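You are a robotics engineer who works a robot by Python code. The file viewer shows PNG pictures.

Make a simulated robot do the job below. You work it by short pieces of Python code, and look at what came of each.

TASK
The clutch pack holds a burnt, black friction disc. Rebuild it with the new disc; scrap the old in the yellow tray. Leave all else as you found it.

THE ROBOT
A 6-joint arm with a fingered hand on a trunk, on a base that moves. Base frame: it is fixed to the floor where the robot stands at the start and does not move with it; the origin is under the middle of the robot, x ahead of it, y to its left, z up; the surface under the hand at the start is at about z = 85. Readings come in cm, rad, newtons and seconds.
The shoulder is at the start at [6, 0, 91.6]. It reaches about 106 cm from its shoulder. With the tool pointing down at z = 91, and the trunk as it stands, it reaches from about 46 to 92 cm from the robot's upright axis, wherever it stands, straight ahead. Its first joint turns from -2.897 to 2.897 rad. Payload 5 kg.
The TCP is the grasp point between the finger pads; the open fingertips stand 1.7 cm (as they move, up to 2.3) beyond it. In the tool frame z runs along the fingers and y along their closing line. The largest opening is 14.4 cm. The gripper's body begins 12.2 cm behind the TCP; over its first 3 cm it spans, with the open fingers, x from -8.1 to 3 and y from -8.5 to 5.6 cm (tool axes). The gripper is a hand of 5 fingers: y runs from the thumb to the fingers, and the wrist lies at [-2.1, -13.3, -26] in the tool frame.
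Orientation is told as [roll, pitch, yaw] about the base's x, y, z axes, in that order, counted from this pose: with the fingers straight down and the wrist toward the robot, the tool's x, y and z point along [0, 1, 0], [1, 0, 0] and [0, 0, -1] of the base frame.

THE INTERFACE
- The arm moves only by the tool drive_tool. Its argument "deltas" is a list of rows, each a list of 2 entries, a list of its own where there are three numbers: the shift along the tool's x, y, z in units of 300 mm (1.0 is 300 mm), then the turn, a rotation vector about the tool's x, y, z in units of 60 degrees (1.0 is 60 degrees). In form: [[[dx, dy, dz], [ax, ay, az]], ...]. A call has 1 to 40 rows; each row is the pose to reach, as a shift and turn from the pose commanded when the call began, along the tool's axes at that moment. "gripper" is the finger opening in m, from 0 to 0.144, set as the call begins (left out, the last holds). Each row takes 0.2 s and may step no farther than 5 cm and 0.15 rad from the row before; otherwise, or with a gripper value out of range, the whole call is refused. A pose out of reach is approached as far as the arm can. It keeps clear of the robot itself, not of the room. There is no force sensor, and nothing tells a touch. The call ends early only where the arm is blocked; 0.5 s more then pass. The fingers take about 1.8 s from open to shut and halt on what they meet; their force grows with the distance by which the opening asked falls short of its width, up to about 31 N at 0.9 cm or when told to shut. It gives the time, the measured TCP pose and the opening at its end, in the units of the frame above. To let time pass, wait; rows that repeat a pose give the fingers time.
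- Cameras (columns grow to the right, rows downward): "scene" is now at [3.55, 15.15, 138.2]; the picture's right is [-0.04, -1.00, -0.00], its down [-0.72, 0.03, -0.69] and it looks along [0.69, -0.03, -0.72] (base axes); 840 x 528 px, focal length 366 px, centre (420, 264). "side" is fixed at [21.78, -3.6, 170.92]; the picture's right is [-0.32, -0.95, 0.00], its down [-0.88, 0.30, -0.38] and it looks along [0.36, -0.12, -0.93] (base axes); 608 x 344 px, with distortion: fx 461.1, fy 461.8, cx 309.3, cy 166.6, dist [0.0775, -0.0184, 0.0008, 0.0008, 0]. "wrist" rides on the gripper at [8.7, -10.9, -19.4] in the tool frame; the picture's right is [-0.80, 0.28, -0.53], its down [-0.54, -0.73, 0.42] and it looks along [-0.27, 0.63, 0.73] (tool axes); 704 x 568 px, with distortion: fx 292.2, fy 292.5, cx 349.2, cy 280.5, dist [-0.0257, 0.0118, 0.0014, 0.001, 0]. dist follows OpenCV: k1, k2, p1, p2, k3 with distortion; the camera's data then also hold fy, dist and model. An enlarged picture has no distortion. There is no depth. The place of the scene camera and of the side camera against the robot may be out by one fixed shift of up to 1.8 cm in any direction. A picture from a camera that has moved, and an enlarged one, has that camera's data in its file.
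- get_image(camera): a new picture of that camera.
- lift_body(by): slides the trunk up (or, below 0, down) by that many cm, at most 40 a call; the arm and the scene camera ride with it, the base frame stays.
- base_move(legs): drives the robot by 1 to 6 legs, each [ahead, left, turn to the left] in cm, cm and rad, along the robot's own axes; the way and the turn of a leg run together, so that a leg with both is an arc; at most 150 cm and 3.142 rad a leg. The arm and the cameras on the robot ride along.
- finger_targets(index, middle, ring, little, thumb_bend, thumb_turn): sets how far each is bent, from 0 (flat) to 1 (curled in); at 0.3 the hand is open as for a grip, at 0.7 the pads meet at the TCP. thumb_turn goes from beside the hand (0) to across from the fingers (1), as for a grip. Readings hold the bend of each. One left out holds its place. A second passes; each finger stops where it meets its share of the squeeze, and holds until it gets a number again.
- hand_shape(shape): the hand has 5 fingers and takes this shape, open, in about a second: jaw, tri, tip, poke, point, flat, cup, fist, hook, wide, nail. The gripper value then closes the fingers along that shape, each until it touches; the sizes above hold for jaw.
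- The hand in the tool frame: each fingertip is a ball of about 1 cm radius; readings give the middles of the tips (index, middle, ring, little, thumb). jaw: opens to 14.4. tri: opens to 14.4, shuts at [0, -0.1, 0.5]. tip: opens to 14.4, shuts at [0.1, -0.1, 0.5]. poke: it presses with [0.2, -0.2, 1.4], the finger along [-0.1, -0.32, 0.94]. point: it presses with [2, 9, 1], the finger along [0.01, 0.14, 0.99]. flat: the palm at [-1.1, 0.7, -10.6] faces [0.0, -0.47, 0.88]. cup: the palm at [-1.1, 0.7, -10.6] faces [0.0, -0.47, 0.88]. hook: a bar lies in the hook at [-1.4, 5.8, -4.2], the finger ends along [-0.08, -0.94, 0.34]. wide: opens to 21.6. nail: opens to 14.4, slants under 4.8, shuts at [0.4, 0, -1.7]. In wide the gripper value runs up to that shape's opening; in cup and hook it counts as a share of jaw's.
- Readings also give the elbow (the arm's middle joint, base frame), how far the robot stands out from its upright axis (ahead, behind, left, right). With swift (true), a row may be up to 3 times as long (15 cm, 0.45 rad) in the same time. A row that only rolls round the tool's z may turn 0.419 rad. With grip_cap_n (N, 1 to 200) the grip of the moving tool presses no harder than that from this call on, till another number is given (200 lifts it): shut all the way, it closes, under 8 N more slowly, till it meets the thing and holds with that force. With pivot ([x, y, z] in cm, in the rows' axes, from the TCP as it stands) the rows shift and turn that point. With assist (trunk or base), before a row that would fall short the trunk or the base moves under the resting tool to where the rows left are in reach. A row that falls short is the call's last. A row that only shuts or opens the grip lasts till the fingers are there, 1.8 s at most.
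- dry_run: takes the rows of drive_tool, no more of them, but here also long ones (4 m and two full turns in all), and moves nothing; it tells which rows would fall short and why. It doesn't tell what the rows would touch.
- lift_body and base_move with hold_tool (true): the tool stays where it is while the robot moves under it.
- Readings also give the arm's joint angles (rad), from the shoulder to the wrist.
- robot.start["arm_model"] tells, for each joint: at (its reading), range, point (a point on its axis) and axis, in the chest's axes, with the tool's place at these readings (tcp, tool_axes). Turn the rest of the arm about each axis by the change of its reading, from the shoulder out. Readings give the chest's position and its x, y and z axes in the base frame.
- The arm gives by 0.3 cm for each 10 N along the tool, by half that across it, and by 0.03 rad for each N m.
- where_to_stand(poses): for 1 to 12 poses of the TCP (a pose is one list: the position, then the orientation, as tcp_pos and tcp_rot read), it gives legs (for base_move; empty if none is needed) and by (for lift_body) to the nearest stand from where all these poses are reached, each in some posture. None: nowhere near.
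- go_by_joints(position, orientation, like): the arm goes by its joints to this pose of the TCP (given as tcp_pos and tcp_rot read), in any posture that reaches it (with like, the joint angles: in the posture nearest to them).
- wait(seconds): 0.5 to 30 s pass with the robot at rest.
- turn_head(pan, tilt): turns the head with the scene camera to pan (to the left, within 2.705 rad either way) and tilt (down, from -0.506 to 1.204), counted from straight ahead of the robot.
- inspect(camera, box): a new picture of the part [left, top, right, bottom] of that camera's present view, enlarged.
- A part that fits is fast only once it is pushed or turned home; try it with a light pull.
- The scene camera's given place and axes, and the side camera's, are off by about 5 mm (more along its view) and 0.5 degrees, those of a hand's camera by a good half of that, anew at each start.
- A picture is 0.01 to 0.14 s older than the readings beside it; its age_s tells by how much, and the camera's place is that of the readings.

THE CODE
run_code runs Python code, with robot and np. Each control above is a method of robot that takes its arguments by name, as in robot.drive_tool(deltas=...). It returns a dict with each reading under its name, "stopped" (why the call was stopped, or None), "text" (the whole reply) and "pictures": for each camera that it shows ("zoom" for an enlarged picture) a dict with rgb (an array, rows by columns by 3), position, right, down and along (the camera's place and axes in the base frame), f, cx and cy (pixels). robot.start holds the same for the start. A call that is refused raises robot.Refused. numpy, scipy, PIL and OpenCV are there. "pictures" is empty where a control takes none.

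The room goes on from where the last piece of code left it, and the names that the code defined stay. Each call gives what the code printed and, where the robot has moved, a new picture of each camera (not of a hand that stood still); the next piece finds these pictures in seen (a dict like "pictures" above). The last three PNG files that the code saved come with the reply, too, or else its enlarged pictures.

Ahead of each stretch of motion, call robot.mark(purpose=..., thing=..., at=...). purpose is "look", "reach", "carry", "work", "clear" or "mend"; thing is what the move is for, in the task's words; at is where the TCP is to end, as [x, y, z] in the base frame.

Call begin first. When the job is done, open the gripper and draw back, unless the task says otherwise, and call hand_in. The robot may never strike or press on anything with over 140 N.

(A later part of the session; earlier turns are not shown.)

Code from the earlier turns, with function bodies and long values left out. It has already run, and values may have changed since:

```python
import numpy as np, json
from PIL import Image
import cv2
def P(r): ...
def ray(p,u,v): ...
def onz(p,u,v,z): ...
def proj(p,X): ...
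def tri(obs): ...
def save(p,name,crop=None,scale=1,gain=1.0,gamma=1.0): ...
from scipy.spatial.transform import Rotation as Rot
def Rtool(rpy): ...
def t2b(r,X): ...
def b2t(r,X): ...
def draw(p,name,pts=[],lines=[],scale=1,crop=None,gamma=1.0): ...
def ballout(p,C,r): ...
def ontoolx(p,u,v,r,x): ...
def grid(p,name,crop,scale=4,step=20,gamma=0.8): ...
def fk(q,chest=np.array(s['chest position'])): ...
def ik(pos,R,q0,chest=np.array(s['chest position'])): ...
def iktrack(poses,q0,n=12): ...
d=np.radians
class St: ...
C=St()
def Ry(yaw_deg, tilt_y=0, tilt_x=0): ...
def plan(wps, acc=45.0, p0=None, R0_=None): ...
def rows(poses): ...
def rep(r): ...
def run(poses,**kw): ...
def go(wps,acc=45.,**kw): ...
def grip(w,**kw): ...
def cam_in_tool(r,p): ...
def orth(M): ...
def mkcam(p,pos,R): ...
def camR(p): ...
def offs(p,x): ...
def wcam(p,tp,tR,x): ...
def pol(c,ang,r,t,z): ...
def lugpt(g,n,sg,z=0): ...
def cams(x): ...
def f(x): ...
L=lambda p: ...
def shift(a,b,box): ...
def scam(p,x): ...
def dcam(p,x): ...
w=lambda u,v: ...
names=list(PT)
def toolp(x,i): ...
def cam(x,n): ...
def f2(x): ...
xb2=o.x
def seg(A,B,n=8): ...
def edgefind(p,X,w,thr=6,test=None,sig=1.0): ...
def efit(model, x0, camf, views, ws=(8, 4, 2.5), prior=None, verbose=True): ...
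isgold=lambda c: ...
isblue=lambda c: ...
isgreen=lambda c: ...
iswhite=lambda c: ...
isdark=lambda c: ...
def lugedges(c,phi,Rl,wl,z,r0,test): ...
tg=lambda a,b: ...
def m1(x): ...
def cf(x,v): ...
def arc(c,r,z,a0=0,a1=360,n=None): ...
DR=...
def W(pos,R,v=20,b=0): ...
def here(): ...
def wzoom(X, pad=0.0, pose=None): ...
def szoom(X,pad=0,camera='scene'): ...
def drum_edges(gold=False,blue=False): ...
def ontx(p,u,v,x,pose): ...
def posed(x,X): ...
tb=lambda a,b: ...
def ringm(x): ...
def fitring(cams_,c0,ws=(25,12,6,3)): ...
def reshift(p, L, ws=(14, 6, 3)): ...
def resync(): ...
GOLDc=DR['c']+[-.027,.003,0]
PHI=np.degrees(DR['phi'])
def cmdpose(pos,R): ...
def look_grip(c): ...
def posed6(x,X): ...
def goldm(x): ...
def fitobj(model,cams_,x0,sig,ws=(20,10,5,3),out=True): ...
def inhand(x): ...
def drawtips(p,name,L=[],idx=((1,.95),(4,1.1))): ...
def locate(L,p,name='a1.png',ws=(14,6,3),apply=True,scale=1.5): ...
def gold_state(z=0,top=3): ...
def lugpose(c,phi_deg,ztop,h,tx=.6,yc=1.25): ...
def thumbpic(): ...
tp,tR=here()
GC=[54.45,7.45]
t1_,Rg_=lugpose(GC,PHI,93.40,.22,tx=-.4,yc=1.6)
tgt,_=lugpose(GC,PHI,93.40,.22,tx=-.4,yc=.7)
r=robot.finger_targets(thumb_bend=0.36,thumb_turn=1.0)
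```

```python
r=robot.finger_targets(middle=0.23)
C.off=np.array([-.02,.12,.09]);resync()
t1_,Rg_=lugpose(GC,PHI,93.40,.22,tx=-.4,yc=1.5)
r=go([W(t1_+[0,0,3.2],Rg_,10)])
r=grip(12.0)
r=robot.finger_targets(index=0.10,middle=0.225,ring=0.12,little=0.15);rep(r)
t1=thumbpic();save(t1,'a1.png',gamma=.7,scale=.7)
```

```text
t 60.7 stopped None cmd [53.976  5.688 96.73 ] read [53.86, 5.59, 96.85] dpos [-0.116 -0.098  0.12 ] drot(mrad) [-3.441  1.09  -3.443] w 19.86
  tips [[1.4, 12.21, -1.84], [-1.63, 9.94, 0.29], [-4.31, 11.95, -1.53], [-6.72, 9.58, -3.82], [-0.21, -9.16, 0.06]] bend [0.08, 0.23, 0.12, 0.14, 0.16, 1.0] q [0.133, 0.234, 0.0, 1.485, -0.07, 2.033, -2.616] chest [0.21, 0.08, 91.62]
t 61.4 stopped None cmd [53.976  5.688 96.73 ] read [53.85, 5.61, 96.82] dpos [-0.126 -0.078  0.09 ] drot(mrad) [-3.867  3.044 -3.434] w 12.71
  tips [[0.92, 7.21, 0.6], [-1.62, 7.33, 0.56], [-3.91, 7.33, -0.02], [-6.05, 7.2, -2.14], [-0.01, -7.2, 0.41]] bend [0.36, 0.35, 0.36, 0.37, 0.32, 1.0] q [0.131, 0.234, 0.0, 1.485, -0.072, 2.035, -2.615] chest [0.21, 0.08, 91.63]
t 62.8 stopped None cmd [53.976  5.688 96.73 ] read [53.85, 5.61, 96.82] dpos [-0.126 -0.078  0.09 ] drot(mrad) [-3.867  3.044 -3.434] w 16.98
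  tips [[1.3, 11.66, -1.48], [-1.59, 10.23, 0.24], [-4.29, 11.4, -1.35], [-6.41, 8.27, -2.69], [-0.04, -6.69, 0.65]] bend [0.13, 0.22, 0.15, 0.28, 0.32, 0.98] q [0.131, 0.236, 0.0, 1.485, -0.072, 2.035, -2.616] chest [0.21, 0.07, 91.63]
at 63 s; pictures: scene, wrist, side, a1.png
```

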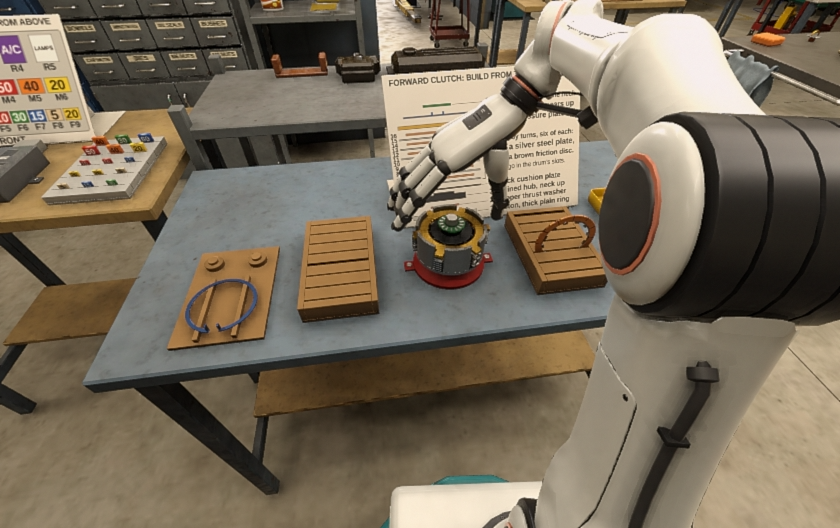

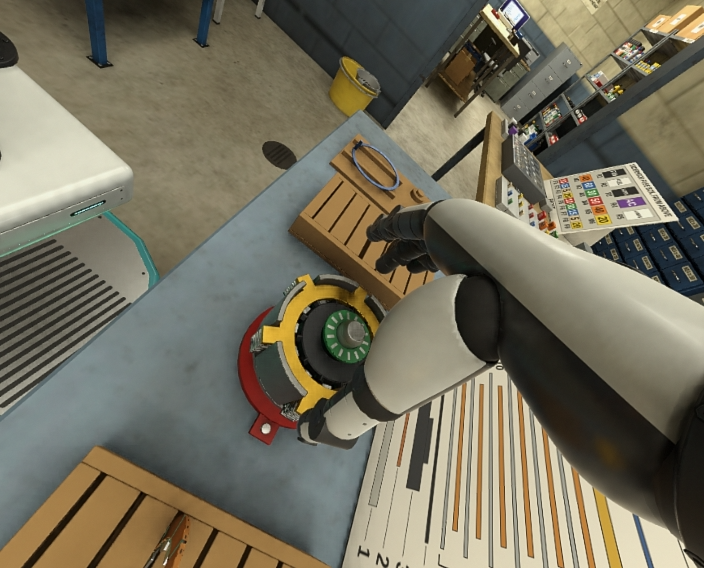

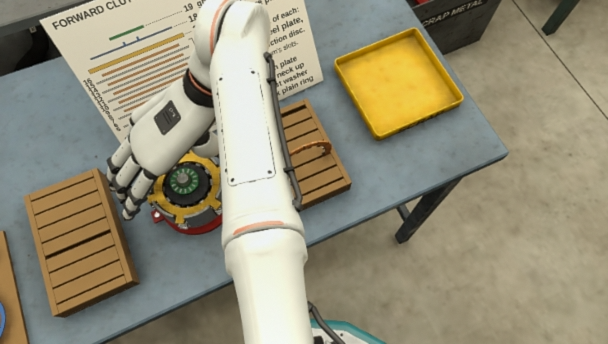

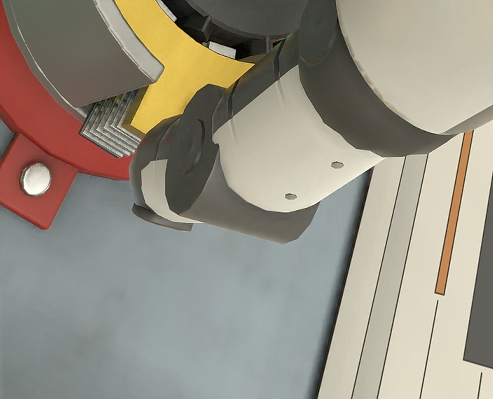

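```python
C.off=np.array([-.05,-.08,.05]);_=locate(drum_edges(),wzoom(arc(DR['c'],7.6,0)),None)
def bmid(y): return 0.29+(8.65-y)/23.5
t1_,Rg_=lugpose([54.45,7.37],PHI,93.40,.36,tx=.4,yc=2.0)
r=go([W(t1_+[0,0,1.5],Rg_,8,1),W(t1_,Rg_,6)],acc=30)
_=locate(drum_edges(),wzoom(arc(DR['c'],7.6,0)),None)
yt=r['fingertips'][4][1];F=11;yc=yt+8.21-F/20;ym=yc+7.71-F/120;print('yt',yt,'yc',yc,'ym',ym,bmid(ym))
tgt,Rg_=lugpose([54.45,7.46],PHI,93.40,.32,tx=.2,yc=yc)
r=go([W(tgt,Rg_,3)],acc=30)
r=robot.finger_targets(middle=float(bmid(ym)));rep(r)
xg,IH=gold_state()
```

```text
n 161 med 0.23 inl 0.94
tool corr [0.022 0.095 0.071] [-1.339 -0.735  0.049] off [-0.028  0.015  0.121] offR [-2.199  1.315 -5.384]
t 64.0 stopped None cmd [54.089  5.225 93.639] read [54.01, 5.37, 93.77] dpos [-0.079  0.145  0.131] drot(mrad) [ 0.383 -1.19   2.767] w 17.41
  tips [[1.35, 11.98, -1.78], [-1.59, 10.23, 0.24], [-4.32, 11.79, -1.55], [-6.79, 9.58, -3.77], [-0.04, -6.69, 0.65]] bend [0.11, 0.22, 0.12, 0.14, 0.13, 1.0] q [0.133, 0.246, 0.0, 1.541, -0.04, 1.951, -2.621] chest [0.21, 0.07, 91.63]
n 99 med 0.07 inl 0.93
tool corr [ 0.103  0.147 -0.124] [ 0.165 -0.312 -0.014] off [ 0.075  0.162 -0.003] offR [ 3.545 -2.507  0.753]
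yt -6.69 yc 0.9700000000000004 ym 8.588333333333333 0.2926241134751773
t 64.9 stopped None cmd [53.768  6.174 93.723] read [53.8, 6.07, 93.79] dpos [ 0.032 -0.104  0.067] drot(mrad) [-2.262 -1.715  0.88 ] w 17.65
  tips [[1.35, 11.98, -1.78], [-1.59, 10.23, 0.24], [-4.32, 11.79, -1.55], [-6.79, 9.58, -3.77], [0.04, -6.85, 0.49]] bend [0.11, 0.22, 0.12, 0.14, 0.12, 1.0] q [0.117, 0.232, 0.0, 1.557, -0.028, 1.932, -2.592] chest [0.22, 0.06, 91.62]
t 66.2 stopped None cmd [53.768  6.174 93.723] read [53.62, 6.35, 93.91] dpos [-0.148  0.176  0.187] drot(mrad) [-1.285 -1.504  0.88 ] w 17.95
  tips [[1.35, 11.98, -1.78], [-1.48, 8.71, 0.53], [-4.32, 11.79, -1.55], [-6.79, 9.58, -3.77], [0.02, -7.17, 0.53]] bend [0.11, 0.28, 0.12, 0.14, 0.09, 1.0] q [0.117, 0.232, 0.0, 1.559, -0.026, 1.932, -2.59] chest [0.22, 0.09, 91.62]
n 91 med 0.1 inl 0.92
tool corr [-0.052 -0.088  0.085] [-0.254 -0.372  0.001] off [0.024 0.074 0.082] offR [ 1.46  -2.876 -1.122]
n 53 med 0.35 inl 0.98
shift [ 3.772 -1.337]
n 220 med 0.29 inl 0.95
obj [54.373  7.4   93.412] tilt [0.221 0.108] yaw 96.68297543923563 in tool [-0.81   1.007  0.388]
at 66 s; pictures: scene, wrist, side, a1.png, a2.png
```

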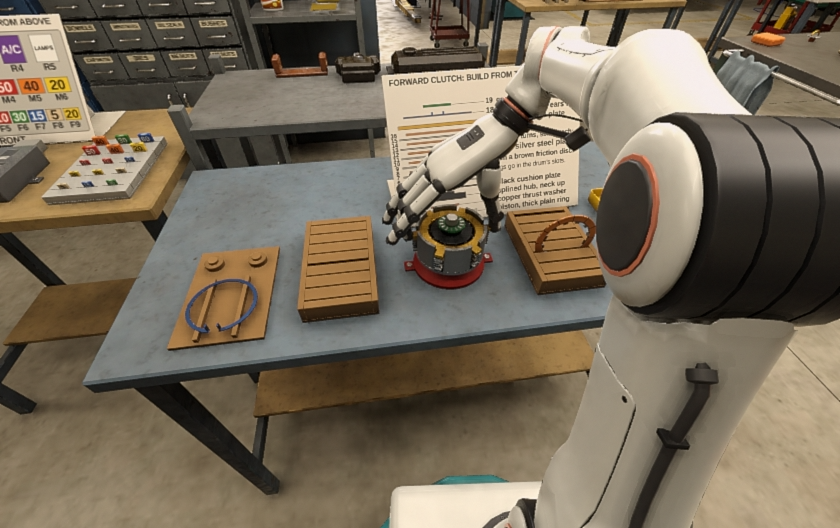

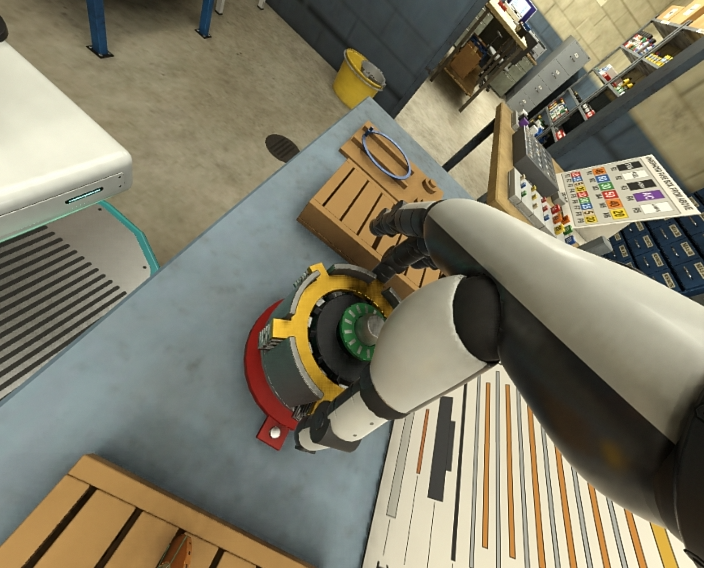

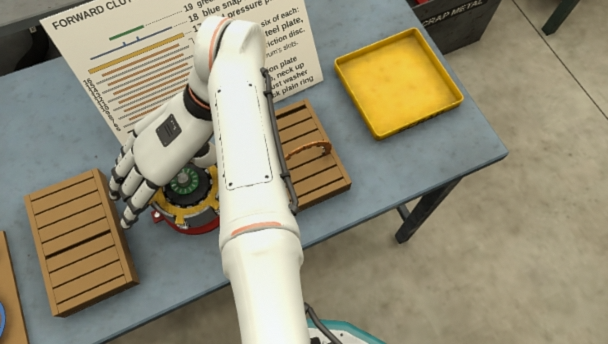

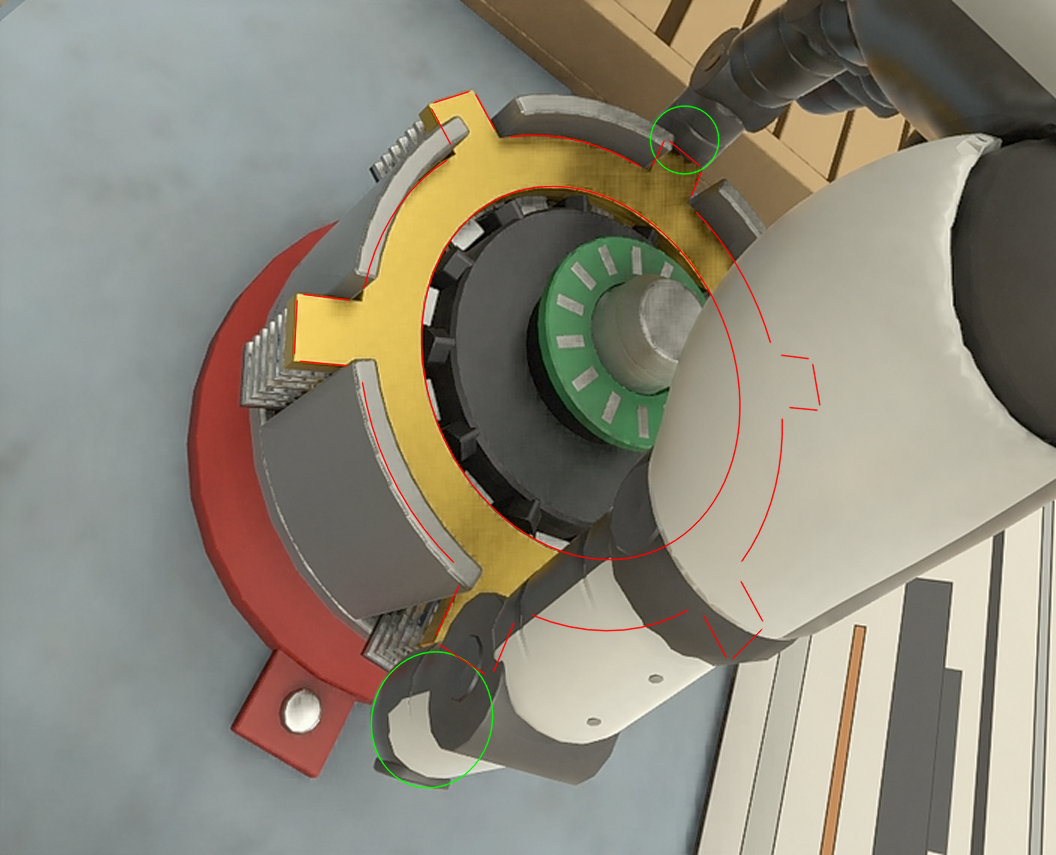

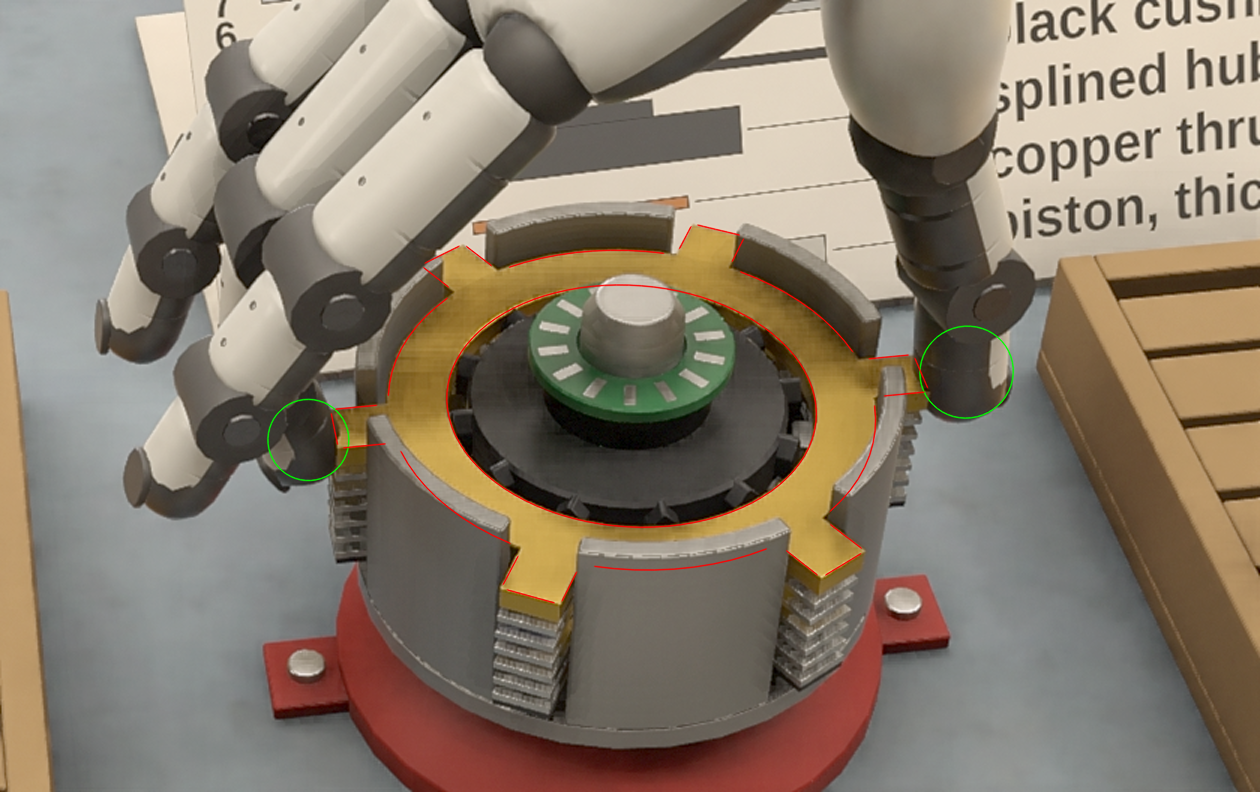

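```python
robot.mark(purpose='carry',thing='gold pressure plate',at=[53,27.5,89.8])
tp,tR=here()
r=go([W(tp+[.06,.08,.3],tR,2,.2),W(tp+[.08,.08,1.6],tR,3)],acc=20)
xg,IH=gold_state(1.6)
```

```text
t 67.2 stopped None cmd [53.848  6.254 95.323] read [53.81, 6.43, 95.32] dpos [-0.038  0.176 -0.003] drot(mrad) [-2.048 -2.694  2.888] w 18.01
  tips [[1.35, 11.98, -1.78], [-1.64, 8.5, 0.49], [-4.32, 11.79, -1.55], [-6.79, 9.58, -3.77], [-0.02, -7.32, 0.49]] bend [0.11, 0.29, 0.12, 0.14, 0.08, 1.0] q [0.113, 0.229, 0.0, 1.524, -0.049, 1.976, -2.592] chest [0.21, 0.09, 91.62]
n 136 med 0.21 inl 0.9
tool corr [-0.012  0.065 -0.081] [-0.382 -0.534  0.031] off [0.011 0.139 0.001] offR [ 0.565 -4.231  0.915]
n 71 med 0.28 inl 0.99
shift [ 2.99  -1.229]
n 373 med 0.4 inl 0.95
obj [54.521  7.381 94.957] tilt [-0.458  6.157] yaw 96.39274055029423 in tool [-0.855  0.828  0.362]
at 67 s; pictures: scene, wrist, side, a1.png, a2.png
```

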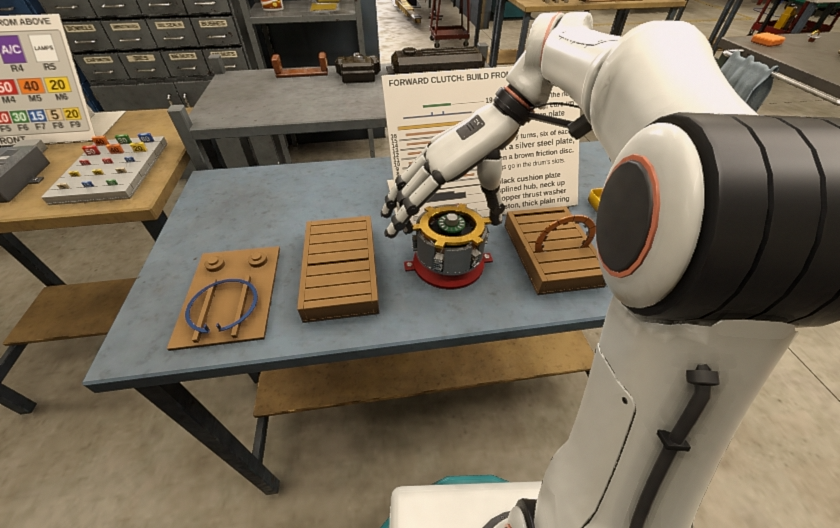

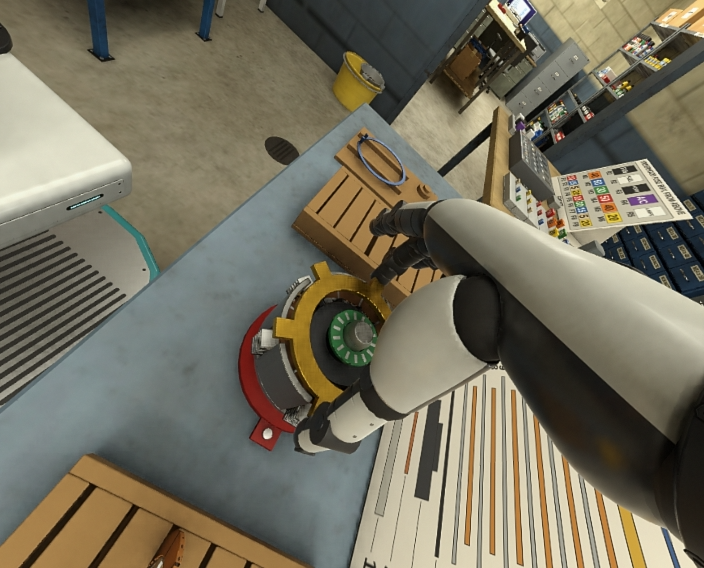

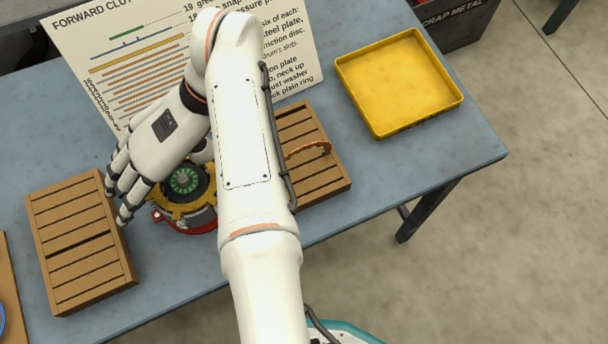

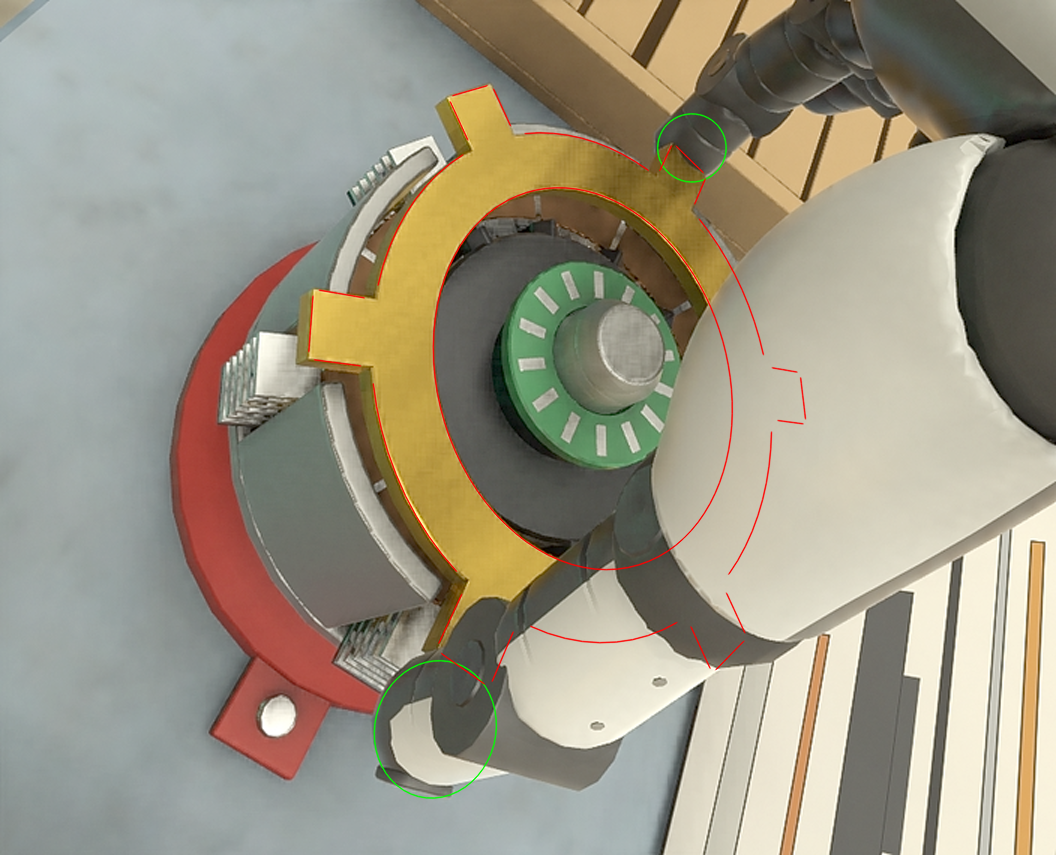

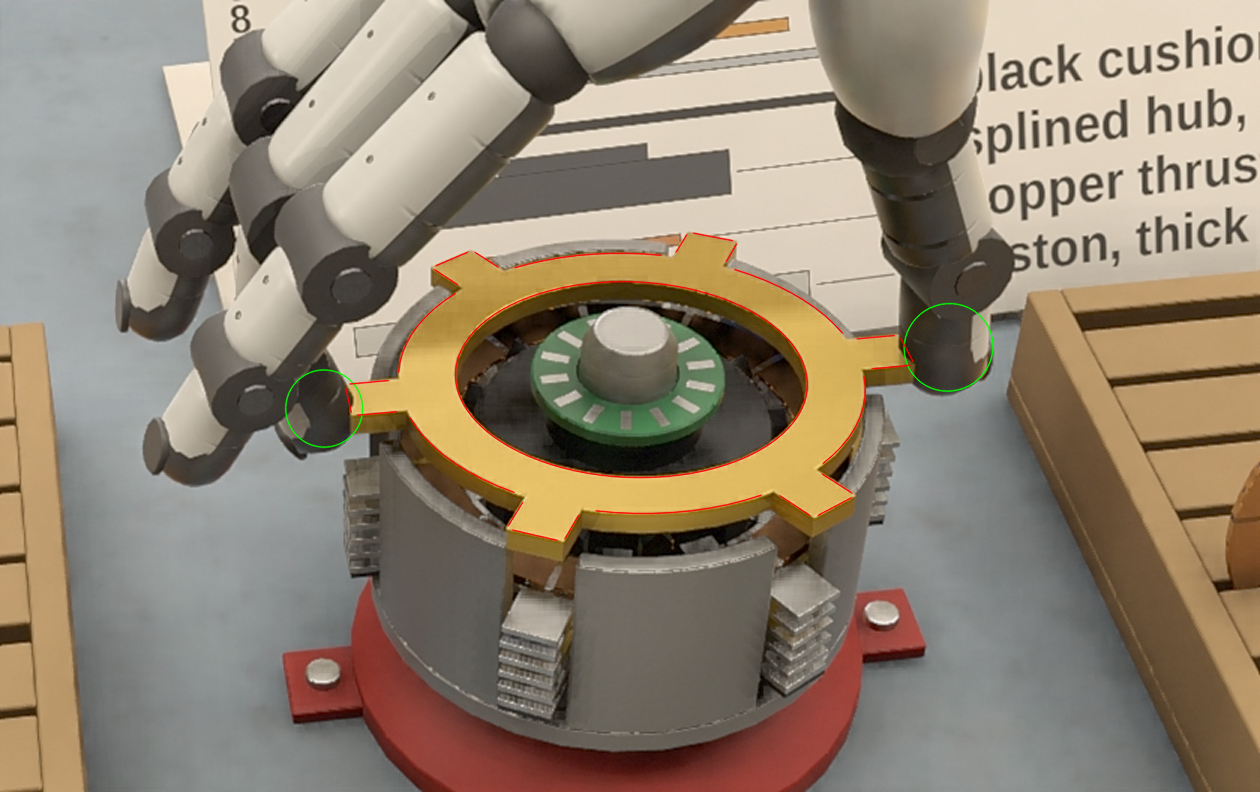

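```python
tp,tR=here()
r=go([W(tp+[-.08,.05,.5],tR,3,.3),W(tp+[-.08,.05,3.9],tR,6)],acc=20)
def gold_state(z=0,top=3,x0=None):
    pw=locate(drum_edges(),wzoom(np.r_[arc(DR['c'],9.0,z),arc(DR['c'],7,.9)]),None)
    psn=reshift(szoom(np.r_[arc(DR['c'],10,-1),arc(DR['c'],10,z+top)],3),drum_edges())
    x0=np.r_[GOLDc+[0,0,z],0,0,DR['phi'],5.77] if x0 is None else x0
    xg=fitobj(goldm,{'w':pw,'s':psn},x0,np.array([.3,.3,.3,.1,.1,.05,.02]),out=False,ws=(30,15,8,4,3));IH=inhand(xg)
    drawtips(pw,'a1.png',goldm(xg));drawtips(psn,'a2.png',goldm(xg));return xg,IH
xg,IH=gold_state(5.5,2,xg+[-.08,.05,3.9,0,0,0,0])
```

```text
t 68.7 stopped None cmd [53.768  6.304 99.223] read [53.76, 6.54, 99.44] dpos [-0.008  0.236  0.217] drot(mrad) [ 0.882 -2.059  0.885] w 18.1
  tips [[1.35, 11.98, -1.78], [-1.74, 8.44, 0.4], [-4.32, 11.79, -1.55], [-6.79, 9.58, -3.77], [-0.07, -7.42, 0.42]] bend [0.11, 0.29, 0.12, 0.14, 0.08, 1.0] q [0.112, 0.222, 0.0, 1.438, -0.103, 2.086, -2.594] chest [0.22, 0.08, 91.62]
n 143 med 0.31 inl 0.88
tool corr [0.008 0.06  0.12 ] [-0.215 -0.694  0.043] off [0.019 0.199 0.121] offR [ 3.665 -3.755 -1.074]
n 49 med 0.25 inl 1.0
shift [ 1.782 -1.038]
n 391 med 0.31 inl 0.97
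obj [54.472  7.396 98.963] tilt [0.271 0.249] yaw 96.02671709348643 in tool [-0.856  0.731  0.379]
at 69 s; pictures: scene, wrist, side, a1.png, a2.png
```

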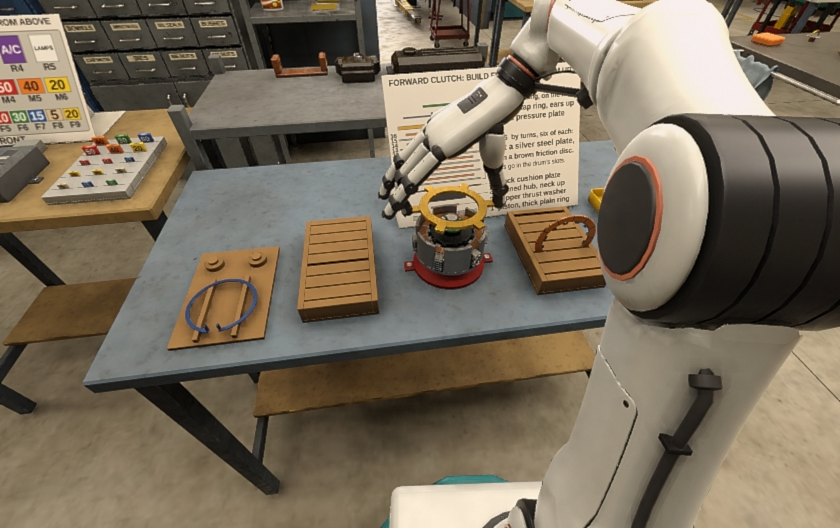

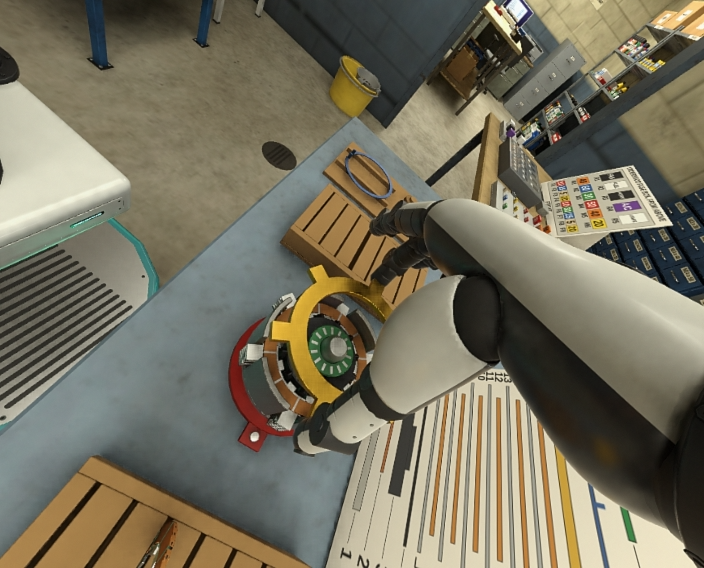

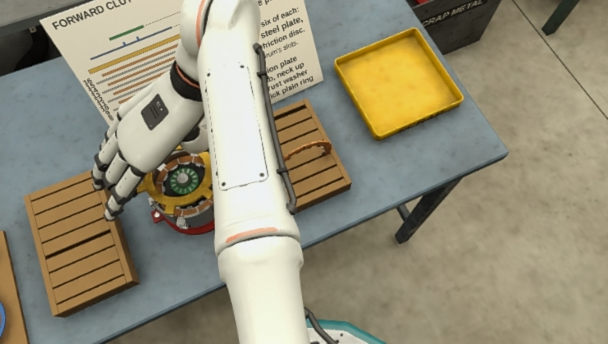

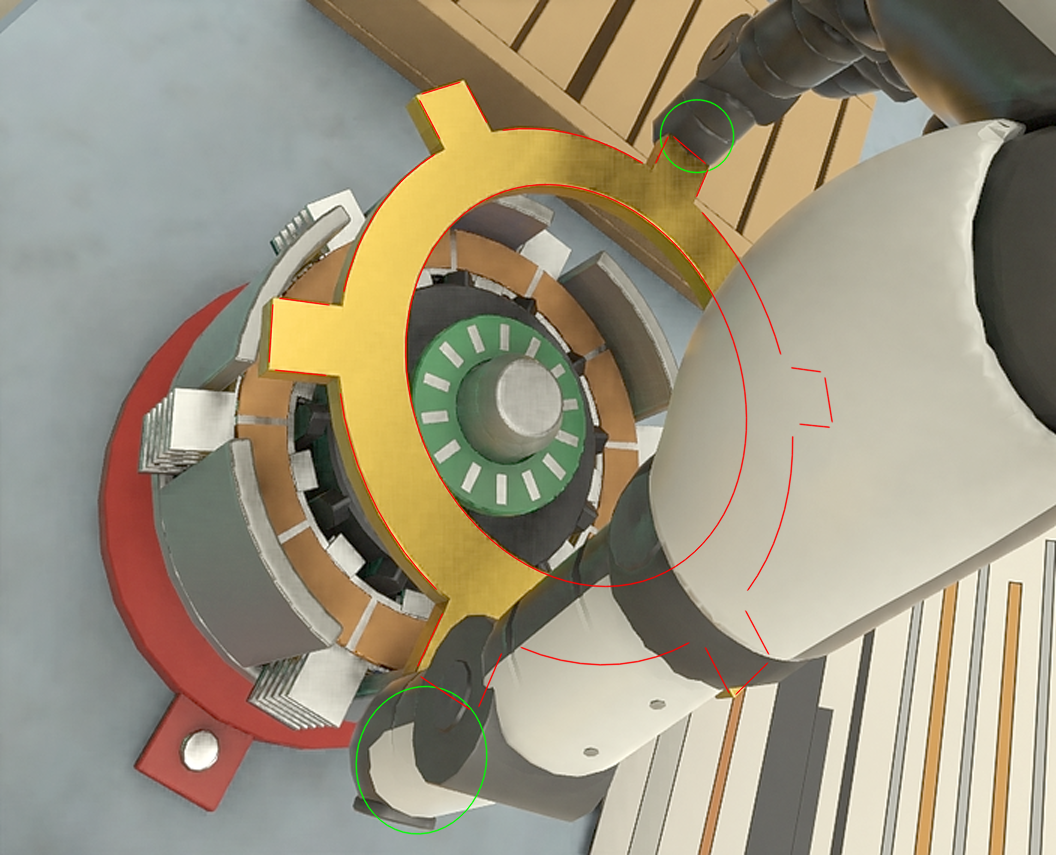

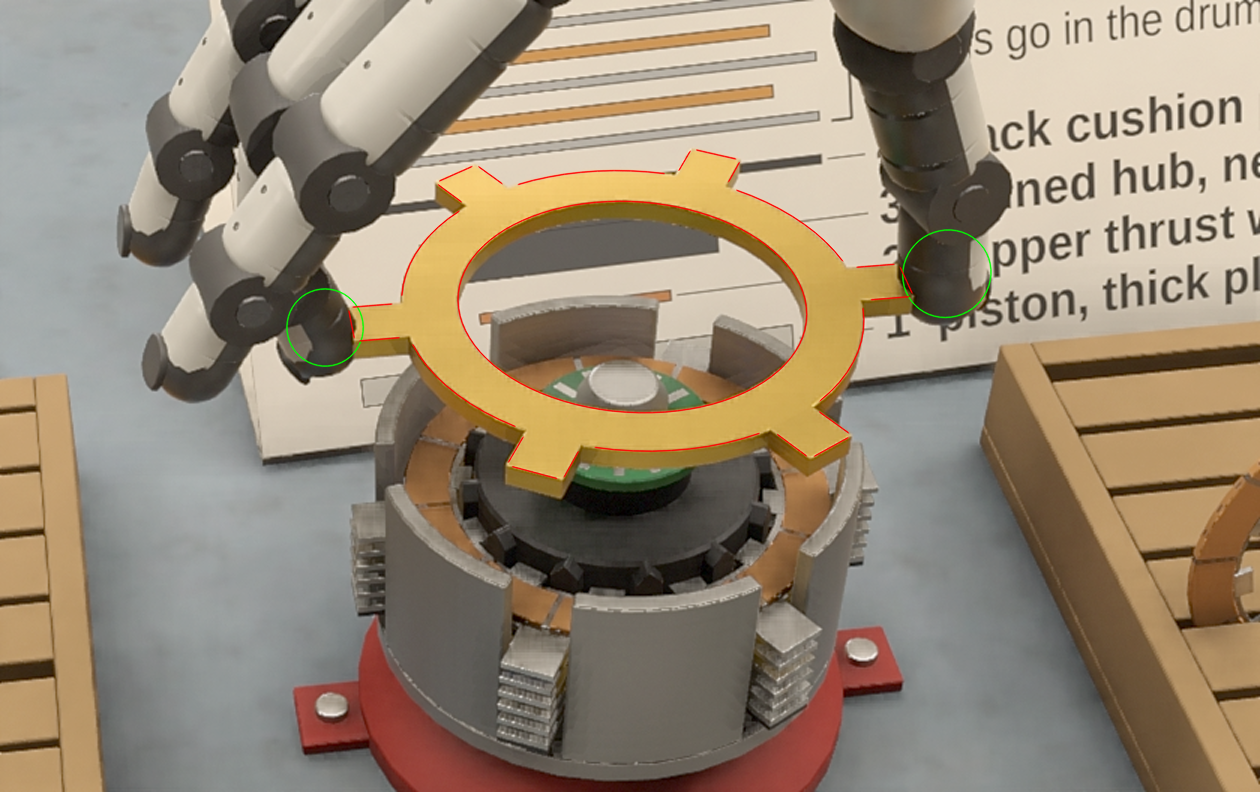

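```python
def Robj(phi_deg): return Rot.from_rotvec([0,0,d(phi_deg)]).as_matrix()
def toolfor(IH,c,phi_deg,level=True):
    R=Robj(phi_deg)@IH[1].T;return np.array(c,float)-R@IH[0],R
UY=np.array([np.cos(DR['phi']),np.sin(DR['phi']),0]);UX=np.array([UY[1],-UY[0],0])
ZR=88.867;STK=np.array([53.5,28.49,ZR])
tgt,Rt=toolfor(IH,STK-.55*UY+[0,0,.6+.08],PHI);print(tgt)
robot.mark(purpose='carry',thing='gold pressure plate',at=list(tgt))
tp,tR=here()
r=go([W(np.r_[tp[0],tp[1]+9.5,tp[2]],tR,16,3),W(tgt+[0,0,5.5],Rt,16,4),W(tgt+[0,0,.8],Rt,9),W(tgt,Rt,3)],acc=30)
RK={n:xb2[36:].reshape(-1,3)[names.index(n)] for n in names}
twood=lambda a,b:a[0]>120 and a[0]>1.3*a[2] and (b[0]<.8*a[0] or b[0]<1.15*b[2])
def rack_edges():
    FL,FR,BL,BR=[RK['LR_'+n] for n in('FL','FR','BL','BR')]
    return [('e',seg(A+(B-A)*.03,A+(B-A)*.97,40),twood) for A,B in((FL,FR),(FR,BR),(FL,BL),(BL,BR))]
def at_rack(model,x0,sig,ws=(20,10,5,3)):
    pw=wzoom(np.r_[arc(x0[:3],9.2,0),[RK['LR_FR'],RK['LR_FL']]],3);pw=locate(rack_edges(),pw,None)
    psn=reshift(szoom(np.r_[arc(x0[:3],10,0),arc(x0[:3],10,2),[RK['LR_FR'],RK['LR_FL']]],3),rack_edges())
    x=fitobj(model,{'w':pw,'s':psn},x0,sig,out=False,ws=ws);ih=inhand(x)
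    drawtips(pw,'a1.png',model(x)+rack_edges());drawtips(psn,'a2.png',model(x)+rack_edges());return x,ih
tg0=tg;tg=lambda a,b:isgold(a) and a[2]<.5*a[0] and a[1]>.72*a[0] and np.abs(a-b).sum()>40
xg,IH=at_rack(goldm,np.r_[STK-.55*UY+[0,0,.68],0,0,DR['phi'],5.77],np.array([.3,.3,.3,.1,.1,.05,.02]))
```

```text
[52.887 27.045 89.929]
t 72.3 stopped None cmd [52.868 26.847 89.808] read [52.67, 27.01, 90.09] dpos [-0.198  0.163  0.282] drot(mrad) [ 3.594  1.874 -2.161] w 18.1
  tips [[1.35, 11.98, -1.78], [-1.74, 8.44, 0.4], [-4.32, 11.79, -1.55], [-6.79, 9.58, -3.77], [-0.07, -7.42, 0.42]] bend [0.11, 0.29, 0.12, 0.15, 0.08, 1.0] q [-0.276, 0.272, 0.0, 1.6, 0.211, 1.545, -2.164] chest [0.03, 0.07, 91.61]
n 139 med 0.16 inl 1.0
tool corr [-0.091 -0.023 -0.029] [-1.284 -1.576 -2.142] off [-0.072  0.176  0.092] offR [ 5.317 -0.712 -6.294]
n 105 med 0.6 inl 0.86
shift [ 1.663 -0.427]
n 302 med 0.35 inl 0.97
obj [53.465 27.841 89.615] tilt [-0.26   1.201] yaw 96.33719413049182 in tool [-0.829  0.658  0.283]
at 72 s; pictures: scene, wrist, side, a1.png, a2.png
```

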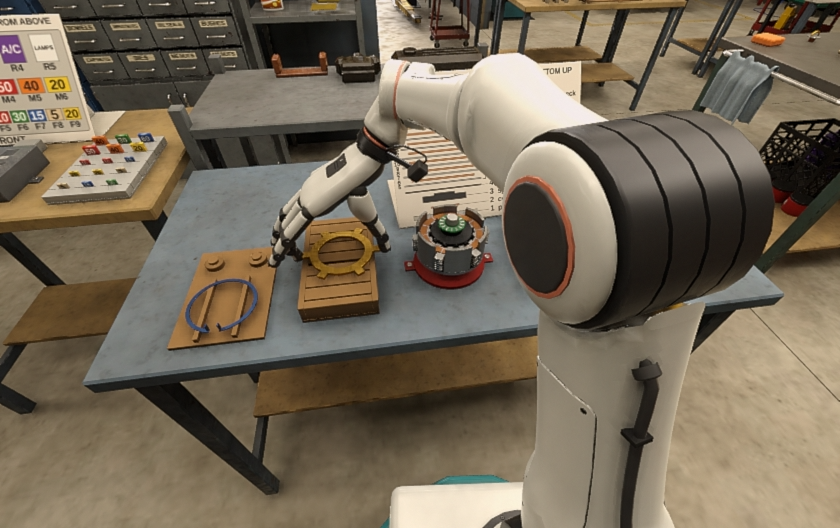

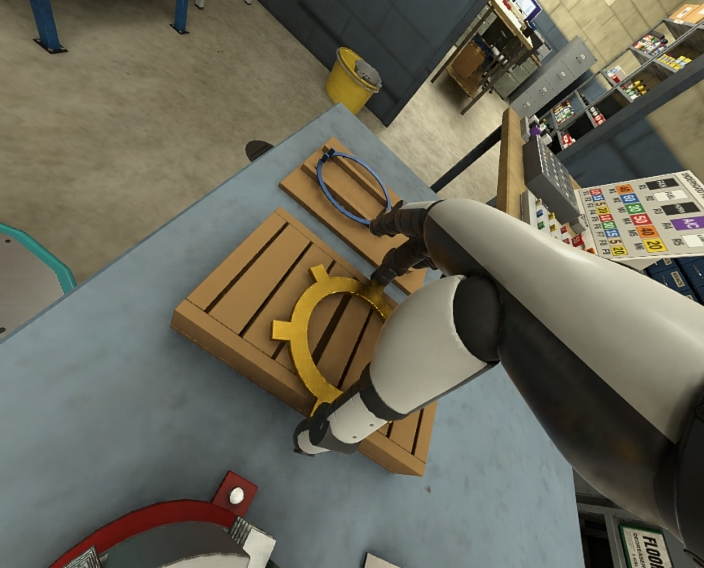

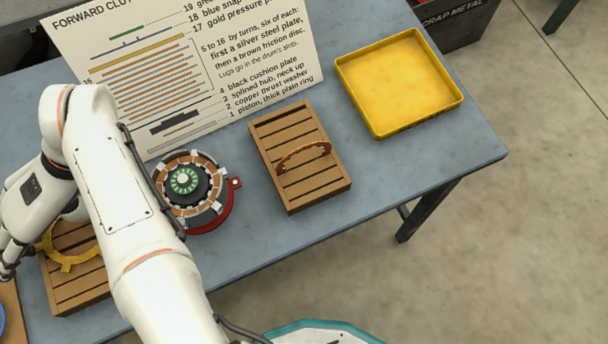

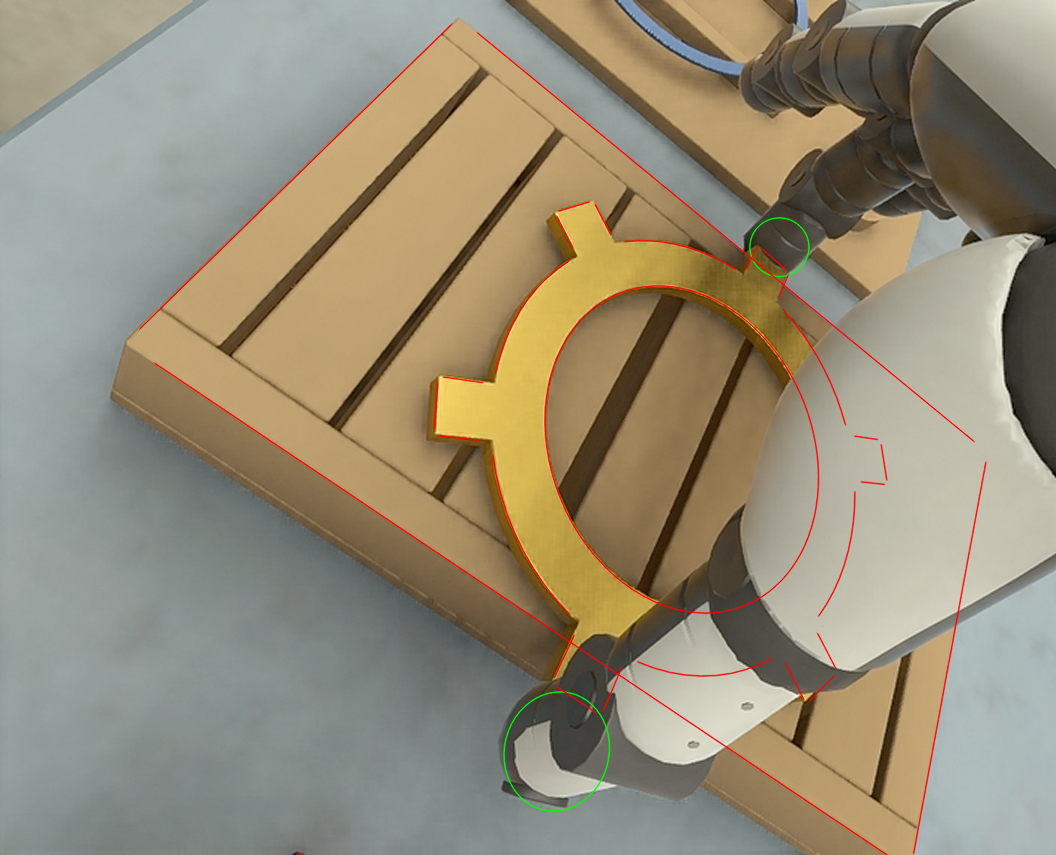

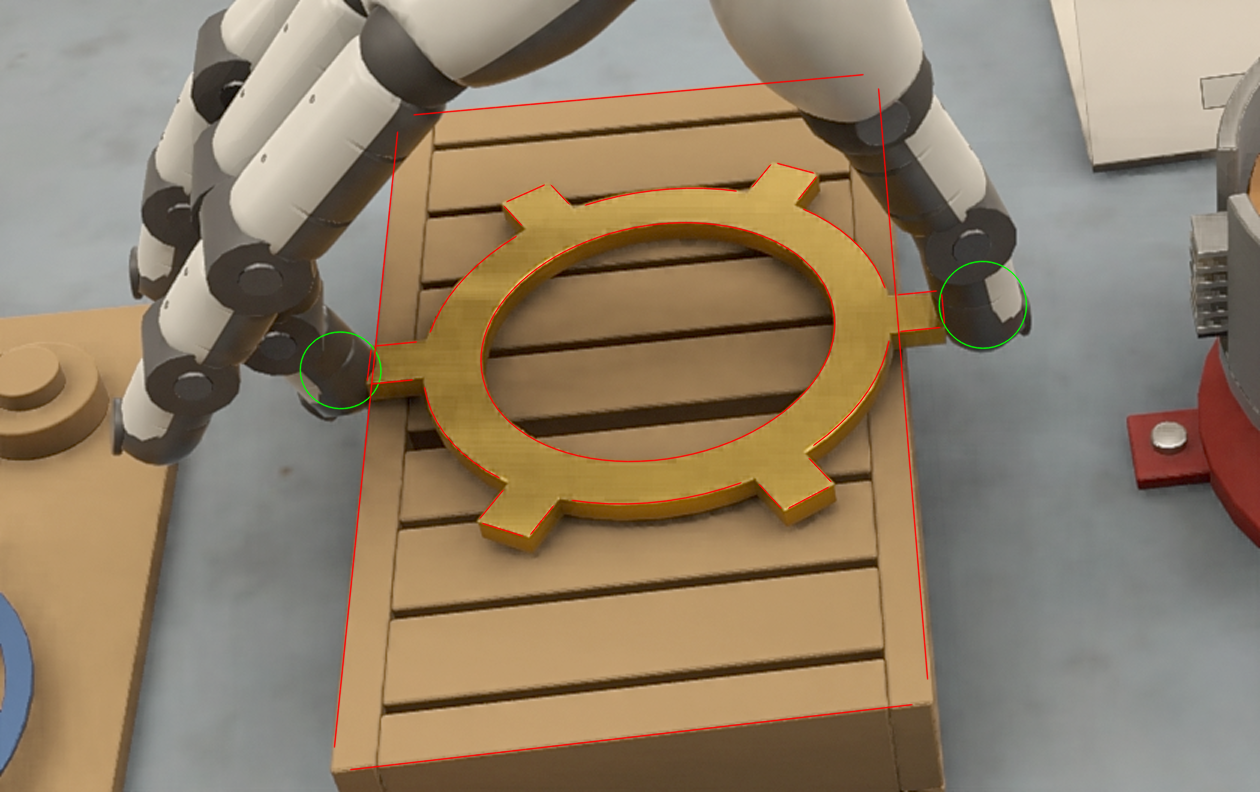

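```python
F6s=reshift(szoom(np.r_[arc(DR['c'],7.4,-1),arc(DR['c'],7.4,1)],1),drum_edges());F6d=reshift(szoom(np.r_[arc(DR['c'],7.4,-1),arc(DR['c'],7.4,1)],1,'side'),drum_edges())
def topview(p,c,z,R=8,ppc=60,gamma=.8):
    n=int(2*R*ppc);u=(np.arange(n)-n/2+.5)/ppc
    Y,X=np.meshgrid(-u,-u);pts=np.c_[X.ravel()+c[0],Y.ravel()+c[1],np.full(n*n,z)]
    uv=proj(p,pts).astype(np.float32).reshape(n,n,2)
    im=cv2.remap(np.array(p['rgb']).astype(np.uint8),uv[...,0],uv[...,1],cv2.INTER_CUBIC)
    return np.ascontiguousarray((255*(im/255.)**gamma).astype(np.uint8))
def tvmark(im,R=8,ppc=60,circles=(),rays=(),c=(0,0)):
    n=im.shape[0];cx=n/2-.5-c[1]*ppc;cy=n/2-.5-c[0]*ppc
    for r_ in circles: cv2.circle(im,(int(cx*16),int(cy*16)),int(r_*ppc*16),(255,0,0),1,cv2.LINE_AA,4)
    for a,r0,r1 in rays:
        cv2.line(im,(int((cx-np.sin(d(a))*r0*ppc)*16),int((cy-np.cos(d(a))*r0*ppc)*16)),(int((cx-np.sin(d(a))*r1*ppc)*16),int((cy-np.cos(d(a))*r1*ppc)*16)),(0,255,0),1,cv2.LINE_AA,4)
    return im
for p,n in((F6s,'a1.png'),(F6d,'a2.png')):
    Image.fromarray(tvmark(topview(p,DR['c'],92.8),circles=(3.9,4.5,5.7),rays=[(PHI+30*i,3.3,6) for i in range(12)])).save(n)
save(F6d,'a3.png',scale=2,gamma=.8)
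```

```text
n 159 med 0.52 inl 0.82
shift [ 8.045 -1.391]
n 142 med 0.3 inl 0.97
shift [-0.777 -0.861]
at 72 s; pictures: a1.png, a2.png, a3.png
```

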